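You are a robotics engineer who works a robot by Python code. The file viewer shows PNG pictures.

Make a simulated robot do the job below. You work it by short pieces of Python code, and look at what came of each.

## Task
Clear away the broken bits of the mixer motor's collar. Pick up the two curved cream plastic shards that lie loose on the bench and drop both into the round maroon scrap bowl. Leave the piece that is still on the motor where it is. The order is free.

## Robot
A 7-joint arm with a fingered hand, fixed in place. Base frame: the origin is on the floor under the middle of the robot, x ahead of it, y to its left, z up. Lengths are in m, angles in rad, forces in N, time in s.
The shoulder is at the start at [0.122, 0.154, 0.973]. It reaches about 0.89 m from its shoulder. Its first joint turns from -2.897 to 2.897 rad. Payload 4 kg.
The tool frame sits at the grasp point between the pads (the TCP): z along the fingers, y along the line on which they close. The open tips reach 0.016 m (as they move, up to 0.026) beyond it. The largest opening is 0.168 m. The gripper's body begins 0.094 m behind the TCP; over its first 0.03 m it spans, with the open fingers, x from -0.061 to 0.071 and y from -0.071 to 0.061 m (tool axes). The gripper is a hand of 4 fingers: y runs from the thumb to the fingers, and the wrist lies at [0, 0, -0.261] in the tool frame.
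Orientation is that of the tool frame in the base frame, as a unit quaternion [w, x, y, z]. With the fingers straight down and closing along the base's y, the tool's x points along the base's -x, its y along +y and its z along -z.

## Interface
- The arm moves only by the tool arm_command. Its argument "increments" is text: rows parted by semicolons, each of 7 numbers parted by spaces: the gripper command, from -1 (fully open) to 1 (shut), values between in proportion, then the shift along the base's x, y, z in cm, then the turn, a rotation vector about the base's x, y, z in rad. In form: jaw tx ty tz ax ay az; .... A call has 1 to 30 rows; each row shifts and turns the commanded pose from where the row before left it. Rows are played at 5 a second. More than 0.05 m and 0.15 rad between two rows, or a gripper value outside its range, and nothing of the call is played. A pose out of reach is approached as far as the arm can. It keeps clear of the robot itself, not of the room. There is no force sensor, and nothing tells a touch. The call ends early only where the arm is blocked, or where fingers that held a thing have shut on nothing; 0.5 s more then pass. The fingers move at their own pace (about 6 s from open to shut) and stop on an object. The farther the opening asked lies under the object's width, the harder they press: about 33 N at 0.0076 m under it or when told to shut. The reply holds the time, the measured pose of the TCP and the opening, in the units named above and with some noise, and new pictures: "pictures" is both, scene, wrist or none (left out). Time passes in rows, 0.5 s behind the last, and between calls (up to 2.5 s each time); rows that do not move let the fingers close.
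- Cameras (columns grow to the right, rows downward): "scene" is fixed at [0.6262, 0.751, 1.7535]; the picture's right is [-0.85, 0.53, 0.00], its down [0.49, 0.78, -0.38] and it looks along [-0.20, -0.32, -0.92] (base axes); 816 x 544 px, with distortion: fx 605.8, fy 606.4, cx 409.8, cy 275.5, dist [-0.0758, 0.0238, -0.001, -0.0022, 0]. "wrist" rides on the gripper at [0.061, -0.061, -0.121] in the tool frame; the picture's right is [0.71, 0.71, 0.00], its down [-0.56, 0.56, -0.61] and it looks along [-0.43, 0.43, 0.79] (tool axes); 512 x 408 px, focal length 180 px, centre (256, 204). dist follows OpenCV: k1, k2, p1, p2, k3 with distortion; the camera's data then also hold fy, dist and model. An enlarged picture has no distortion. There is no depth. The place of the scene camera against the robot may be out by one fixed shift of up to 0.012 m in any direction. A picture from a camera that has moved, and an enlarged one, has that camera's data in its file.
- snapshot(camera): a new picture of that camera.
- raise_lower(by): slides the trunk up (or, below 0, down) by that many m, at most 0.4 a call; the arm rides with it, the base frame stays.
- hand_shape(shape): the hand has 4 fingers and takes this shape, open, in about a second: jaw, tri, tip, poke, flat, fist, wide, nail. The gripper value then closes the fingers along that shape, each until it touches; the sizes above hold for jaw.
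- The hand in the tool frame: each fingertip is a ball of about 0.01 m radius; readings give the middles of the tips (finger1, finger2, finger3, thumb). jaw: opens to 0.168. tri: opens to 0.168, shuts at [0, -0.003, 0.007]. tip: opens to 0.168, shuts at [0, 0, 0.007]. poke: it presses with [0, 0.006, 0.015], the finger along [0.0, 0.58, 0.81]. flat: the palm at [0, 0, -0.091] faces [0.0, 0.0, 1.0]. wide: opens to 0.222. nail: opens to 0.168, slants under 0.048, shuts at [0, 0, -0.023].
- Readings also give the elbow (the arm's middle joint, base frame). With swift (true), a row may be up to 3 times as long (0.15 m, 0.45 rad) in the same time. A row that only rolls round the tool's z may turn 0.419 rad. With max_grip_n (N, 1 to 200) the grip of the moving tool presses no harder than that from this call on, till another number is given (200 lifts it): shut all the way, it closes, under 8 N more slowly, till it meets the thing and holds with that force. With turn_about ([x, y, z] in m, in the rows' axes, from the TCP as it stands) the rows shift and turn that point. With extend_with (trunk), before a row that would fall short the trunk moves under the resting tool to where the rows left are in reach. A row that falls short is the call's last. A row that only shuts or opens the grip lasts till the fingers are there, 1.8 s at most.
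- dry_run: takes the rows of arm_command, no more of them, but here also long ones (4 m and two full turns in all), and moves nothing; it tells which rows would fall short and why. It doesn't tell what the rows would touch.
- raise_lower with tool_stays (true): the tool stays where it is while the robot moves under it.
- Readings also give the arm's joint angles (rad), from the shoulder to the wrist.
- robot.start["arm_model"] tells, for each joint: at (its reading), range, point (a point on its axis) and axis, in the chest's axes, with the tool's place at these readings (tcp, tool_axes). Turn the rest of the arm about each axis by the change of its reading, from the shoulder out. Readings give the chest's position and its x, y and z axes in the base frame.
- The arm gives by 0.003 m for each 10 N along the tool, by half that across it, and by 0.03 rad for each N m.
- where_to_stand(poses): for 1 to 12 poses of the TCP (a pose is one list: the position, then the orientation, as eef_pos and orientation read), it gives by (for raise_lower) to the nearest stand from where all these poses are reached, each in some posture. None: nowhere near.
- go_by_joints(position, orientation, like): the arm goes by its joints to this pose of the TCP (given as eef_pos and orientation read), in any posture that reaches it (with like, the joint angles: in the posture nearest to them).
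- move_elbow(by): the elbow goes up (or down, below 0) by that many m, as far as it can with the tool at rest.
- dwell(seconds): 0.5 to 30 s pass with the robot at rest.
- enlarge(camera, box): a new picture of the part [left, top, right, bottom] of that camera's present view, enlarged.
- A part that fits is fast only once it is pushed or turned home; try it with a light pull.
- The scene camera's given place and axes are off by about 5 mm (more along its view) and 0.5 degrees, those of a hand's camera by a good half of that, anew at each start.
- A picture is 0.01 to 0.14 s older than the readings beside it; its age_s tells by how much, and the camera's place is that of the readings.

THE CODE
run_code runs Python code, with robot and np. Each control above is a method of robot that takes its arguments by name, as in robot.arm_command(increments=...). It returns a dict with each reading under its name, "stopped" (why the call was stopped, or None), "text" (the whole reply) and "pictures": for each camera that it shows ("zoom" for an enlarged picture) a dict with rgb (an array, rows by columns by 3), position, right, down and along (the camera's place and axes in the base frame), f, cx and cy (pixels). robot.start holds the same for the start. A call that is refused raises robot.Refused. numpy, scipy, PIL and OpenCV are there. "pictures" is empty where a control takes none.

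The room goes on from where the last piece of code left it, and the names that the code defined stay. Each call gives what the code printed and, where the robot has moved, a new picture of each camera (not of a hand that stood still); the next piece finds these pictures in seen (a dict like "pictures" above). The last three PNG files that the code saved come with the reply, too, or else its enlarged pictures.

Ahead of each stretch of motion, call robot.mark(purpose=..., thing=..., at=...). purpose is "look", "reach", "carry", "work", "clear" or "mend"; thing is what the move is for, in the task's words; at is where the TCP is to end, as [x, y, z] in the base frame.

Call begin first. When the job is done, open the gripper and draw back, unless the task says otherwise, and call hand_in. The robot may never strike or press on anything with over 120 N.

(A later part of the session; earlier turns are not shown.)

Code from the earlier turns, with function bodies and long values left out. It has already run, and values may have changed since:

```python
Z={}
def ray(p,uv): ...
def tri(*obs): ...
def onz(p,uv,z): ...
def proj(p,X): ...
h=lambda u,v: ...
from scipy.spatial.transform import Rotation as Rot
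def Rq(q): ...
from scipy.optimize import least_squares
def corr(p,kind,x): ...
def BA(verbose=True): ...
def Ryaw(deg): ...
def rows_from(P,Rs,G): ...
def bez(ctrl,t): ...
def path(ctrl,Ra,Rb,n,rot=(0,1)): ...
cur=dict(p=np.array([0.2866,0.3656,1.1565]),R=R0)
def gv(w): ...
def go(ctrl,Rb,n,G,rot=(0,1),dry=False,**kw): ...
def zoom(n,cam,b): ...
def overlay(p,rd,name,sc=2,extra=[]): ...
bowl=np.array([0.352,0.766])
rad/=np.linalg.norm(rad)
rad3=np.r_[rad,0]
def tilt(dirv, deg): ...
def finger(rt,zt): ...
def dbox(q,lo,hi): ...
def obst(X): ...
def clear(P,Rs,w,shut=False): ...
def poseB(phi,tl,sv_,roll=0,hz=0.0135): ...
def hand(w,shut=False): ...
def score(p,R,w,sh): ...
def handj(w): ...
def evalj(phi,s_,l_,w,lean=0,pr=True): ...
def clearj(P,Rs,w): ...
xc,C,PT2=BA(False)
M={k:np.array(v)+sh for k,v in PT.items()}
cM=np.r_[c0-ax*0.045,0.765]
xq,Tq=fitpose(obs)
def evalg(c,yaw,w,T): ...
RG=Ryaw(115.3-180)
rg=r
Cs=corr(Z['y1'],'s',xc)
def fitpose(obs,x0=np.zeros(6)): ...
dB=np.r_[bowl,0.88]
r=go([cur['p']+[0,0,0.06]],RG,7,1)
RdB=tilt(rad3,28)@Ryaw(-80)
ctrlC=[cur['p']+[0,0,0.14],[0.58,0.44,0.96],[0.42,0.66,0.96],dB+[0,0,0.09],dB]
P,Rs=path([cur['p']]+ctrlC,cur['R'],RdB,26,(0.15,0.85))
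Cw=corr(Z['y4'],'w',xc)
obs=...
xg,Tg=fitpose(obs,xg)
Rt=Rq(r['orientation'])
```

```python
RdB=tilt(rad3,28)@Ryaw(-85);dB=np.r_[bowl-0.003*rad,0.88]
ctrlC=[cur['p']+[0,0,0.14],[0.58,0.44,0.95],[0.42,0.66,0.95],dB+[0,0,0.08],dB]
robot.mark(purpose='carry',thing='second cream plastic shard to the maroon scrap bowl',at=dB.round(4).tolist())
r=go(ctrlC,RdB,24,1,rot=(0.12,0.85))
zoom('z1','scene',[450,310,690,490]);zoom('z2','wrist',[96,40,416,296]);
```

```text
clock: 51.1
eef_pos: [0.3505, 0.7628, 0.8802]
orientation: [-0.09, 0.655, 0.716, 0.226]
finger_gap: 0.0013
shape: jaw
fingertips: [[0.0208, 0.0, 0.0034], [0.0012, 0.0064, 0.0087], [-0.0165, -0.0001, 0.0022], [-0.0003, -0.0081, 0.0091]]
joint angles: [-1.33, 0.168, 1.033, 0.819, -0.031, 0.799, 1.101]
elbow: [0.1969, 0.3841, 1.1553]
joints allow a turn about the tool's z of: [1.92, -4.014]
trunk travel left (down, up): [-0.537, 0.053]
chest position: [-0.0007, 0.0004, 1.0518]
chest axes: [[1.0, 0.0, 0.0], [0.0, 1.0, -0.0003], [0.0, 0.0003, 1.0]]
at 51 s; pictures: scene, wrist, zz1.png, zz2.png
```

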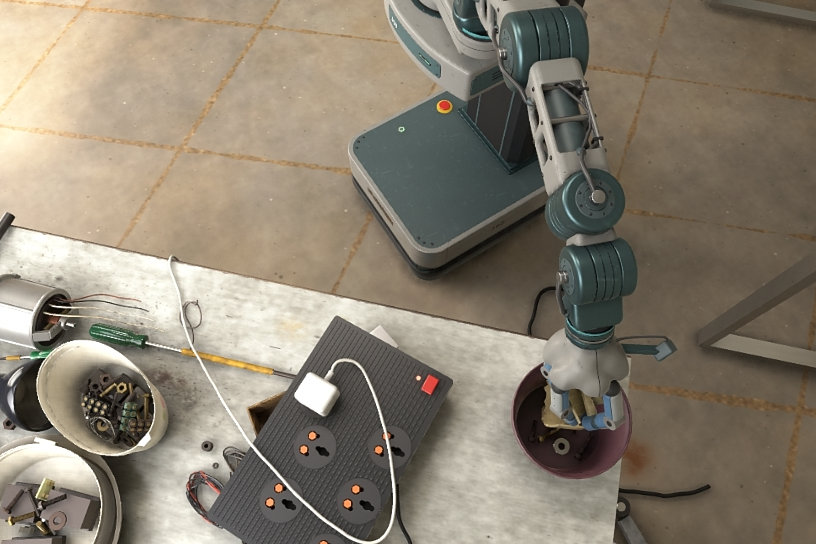

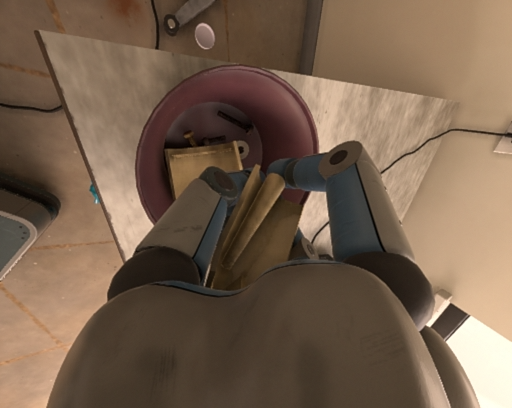

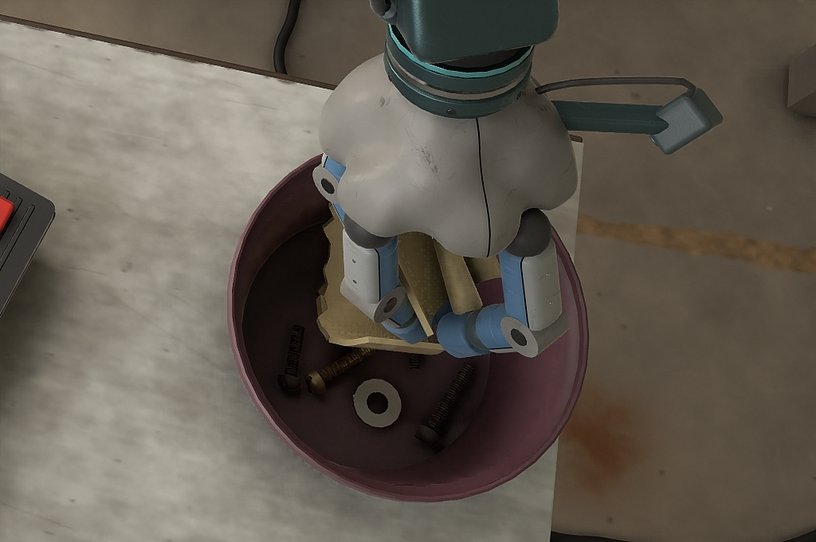

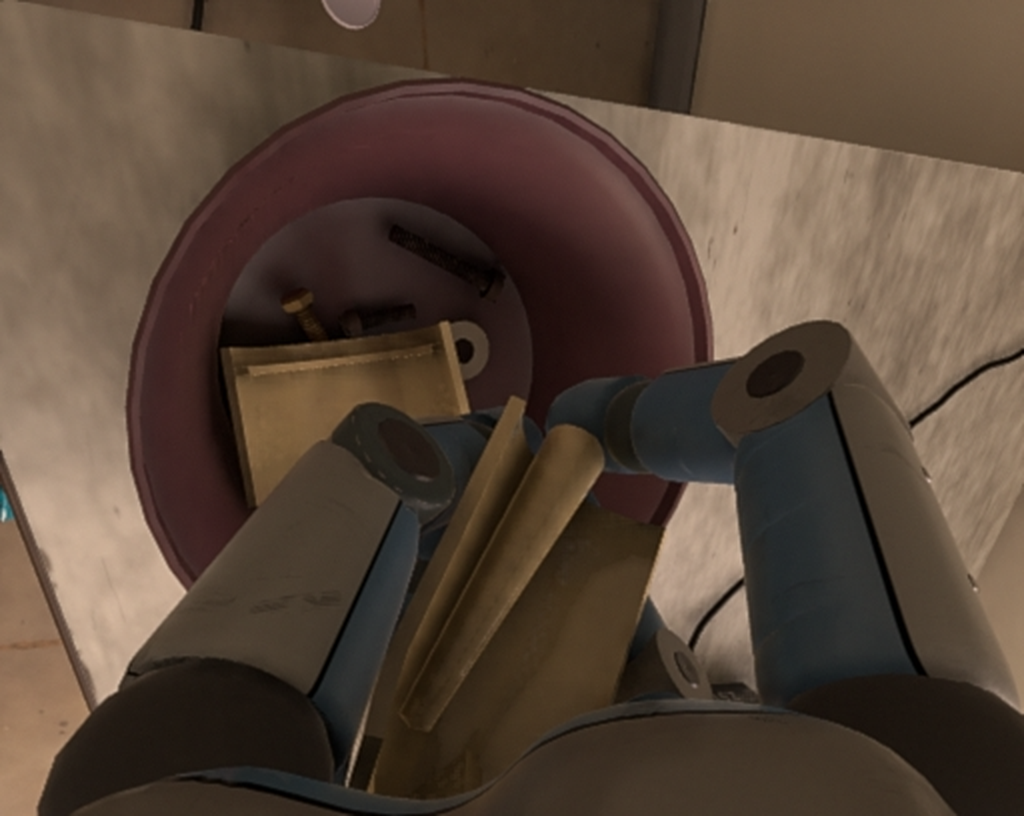

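```python
dC=dB+0.015*rad3
print(clearj([dC],[RdB],0.1),clearj([dC],[RdB],0.05))
robot.mark(purpose='clear',thing='second cream plastic shard, dropped in the maroon scrap bowl',at=dC.round(4).tolist())
P,Rs=path([cur['p'],dC],RdB,RdB,4)
inc=rows_from(P,Rs,gv(0.09))+'; %.3f 0 0 0 0 0 0'%gv(0.09)
r=robot.arm_command(increments=inc);print(r['text']);cur['p']=dC
zoom('z1','scene',[450,310,690,490]);zoom('z2','wrist',[96,40,416,296]);
```

```text
{'strip': (0.1183, 'f3', 0), 'charger': (0.2694, 'f3', 0), 'cable': (0.1336, 'f3', 0), 'rim': (0.0229, 'f3', 0), 'bench': (0.0885, 'f3', 0)} {'strip': (0.1249, 'f3', 0), 'charger': (0.2767, 'f3', 0), 'cable': (0.1377, 'f3', 0), 'rim': (0.0287, 'f3', 0), 'bench': (0.099, 'f3', 0)}
clock: 52.6
eef_pos: [0.3561, 0.7756, 0.8796]
orientation: [-0.089, 0.655, 0.716, 0.225]
finger_gap: 0.0934
shape: jaw
fingertips: [[0.0595, 0.0007, 0.0075], [0.0002, 0.0548, 0.0067], [-0.0605, -0.0003, 0.0066], [0.0009, -0.0542, 0.0069]]
joint angles: [-1.286, 0.11, 1.147, 0.607, -0.024, 0.897, 1.112]
elbow: [0.2009, 0.3974, 1.1279]
joints allow a turn about the tool's z of: [1.745, -4.014]
trunk travel left (down, up): [-0.537, 0.053]
chest position: [-0.0007, 0.0004, 1.0518]
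chest axes: [[1.0, 0.0, 0.0], [0.0, 1.0, -0.0003], [0.0, 0.0003, 1.0]]
at 53 s; pictures: scene, wrist, zz1.png, zz2.png
```

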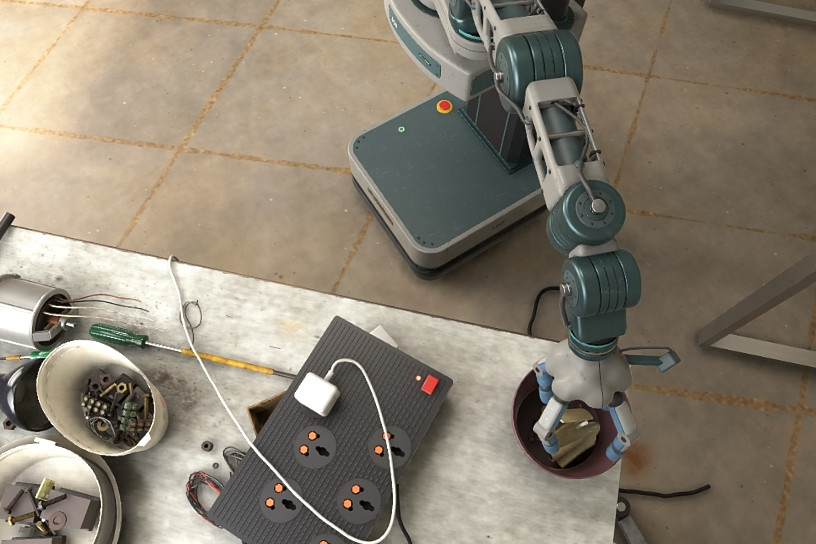

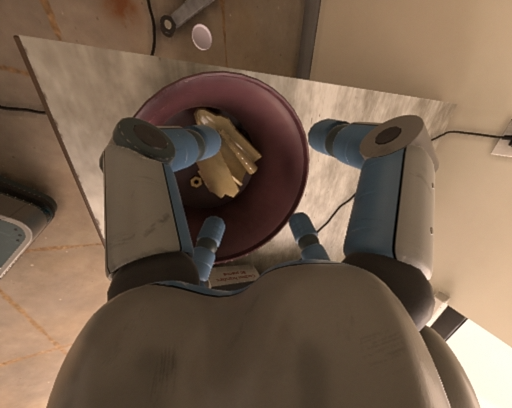

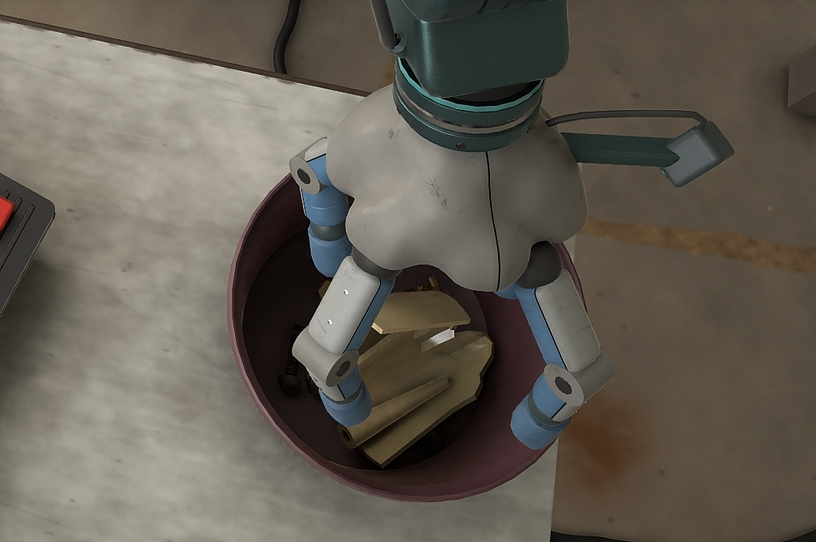

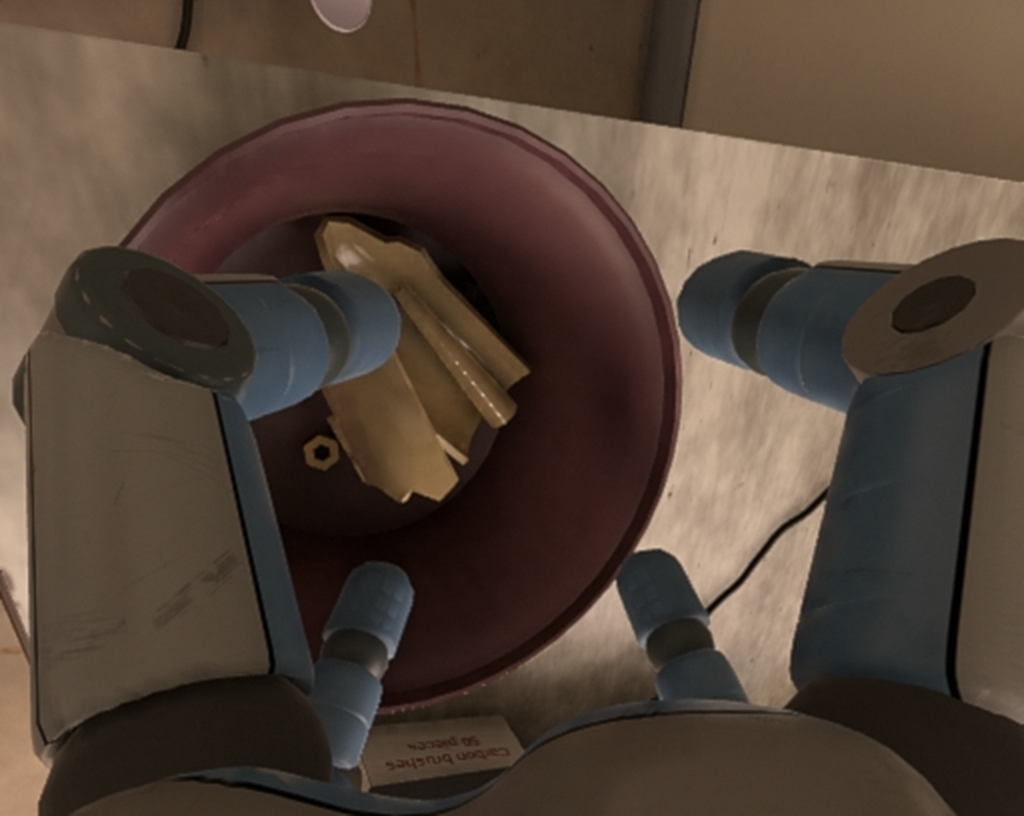

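```python
pF=np.array([0.31,0.63,1.03]);RF=tilt(rad3,15)@Ryaw(-85)
ctrlF=[dC+[0,0,0.10]-0.015*rad3,pF]
G=np.r_[[gv(0.09)]*5,np.linspace(gv(0.10),-1,4),[-1]*4]
P,Rs=path([cur['p']]+ctrlF,cur['R'],RF,12,(0.35,1));print(clearj(P,Rs,(1-G)*0.084+0.008))
d=robot.dry_run(increments=rows_from(P,Rs,G))['text'];print(d)
if 'every row is in reach' in d:
    robot.mark(purpose='clear',thing='maroon scrap bowl',at=pF.tolist())
    r=go(ctrlF,RF,12,G,rot=(0.35,1))
zoom('e1','scene',[490,345,660,490]);zoom('e2','scene',[0,200,408,544]);
```

```text
{'strip': (0.1185, 'f3', 0), 'charger': (0.2657, 'f2', 10), 'cable': (0.1336, 'f3', 0), 'rim': (0.0234, 'f3', 0), 'bench': (0.0889, 'f3', 0)}
every row is in reach
fingertips at the last pose, as now bent (base frame): [[0.304, 0.688, 1.037], [0.364, 0.635, 1.029], [0.316, 0.572, 1.009], [0.256, 0.627, 1.017]]
clock: 55.4
eef_pos: [0.308, 0.6297, 1.0278]
orientation: [-0.048, 0.67, 0.731, 0.122]
finger_gap: 0.1678
shape: jaw
fingertips: [[0.0925, -0.0005, 0.0077], [-0.0002, 0.0925, 0.0071], [-0.0929, -0.0003, 0.0075], [0.0001, -0.0935, 0.0073]]
joint angles: [-1.367, 0.248, 0.503, 1.14, -0.068, 1.236, 1.098]
elbow: [0.1628, 0.304, 1.2624]
joints allow a turn about the tool's z of: [1.92, -4.014]
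trunk travel left (down, up): [-0.537, 0.053]
chest position: [-0.0006, 0.0004, 1.0523]
chest axes: [[1.0, 0.0, -0.0001], [0.0, 1.0, -0.0003], [0.0001, 0.0003, 1.0]]
at 55 s; pictures: scene, wrist, ze1.png, ze2.png
```

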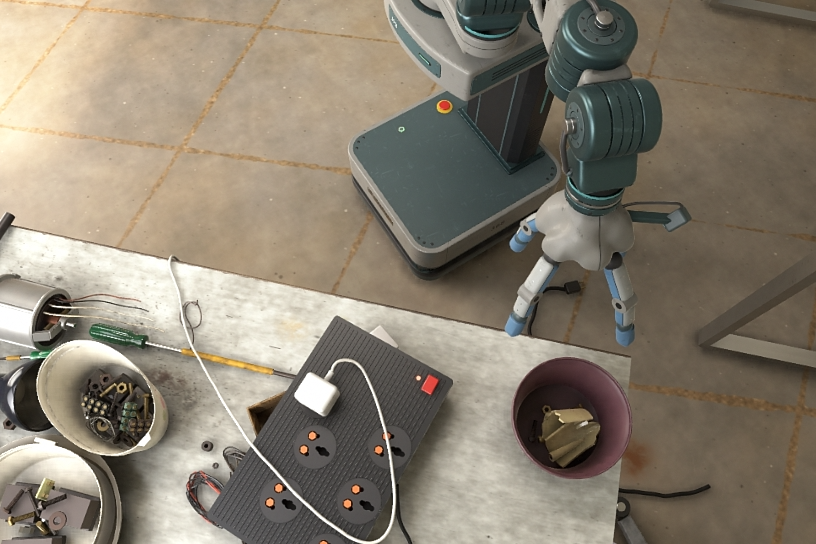

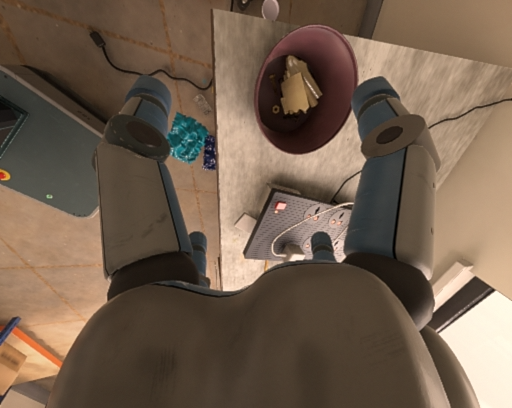

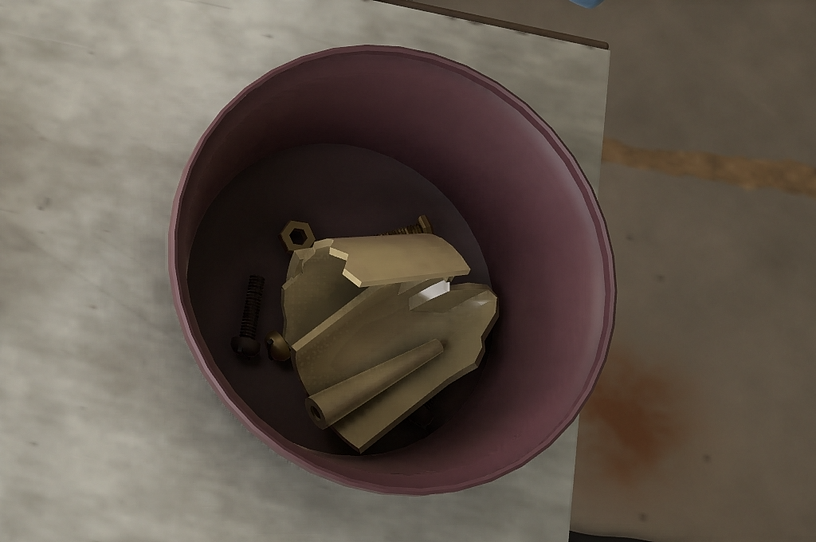

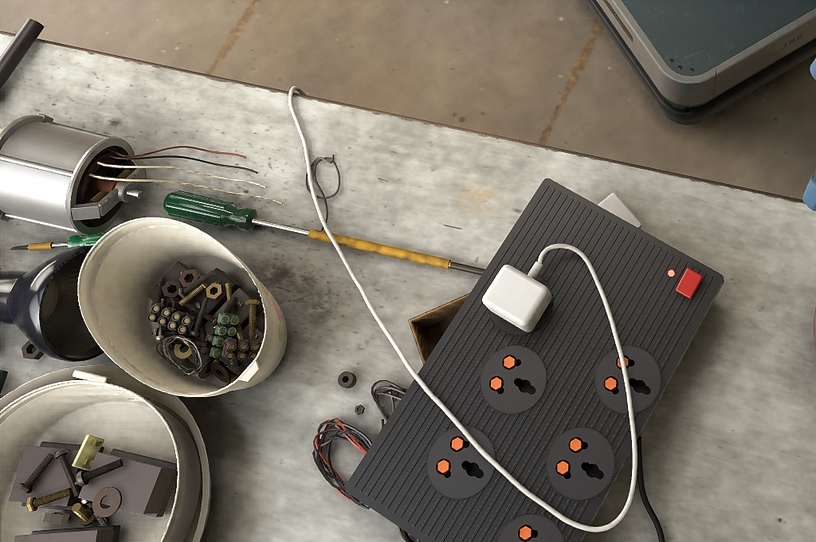

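Request:
hand_in()

```text
Handed in.
```

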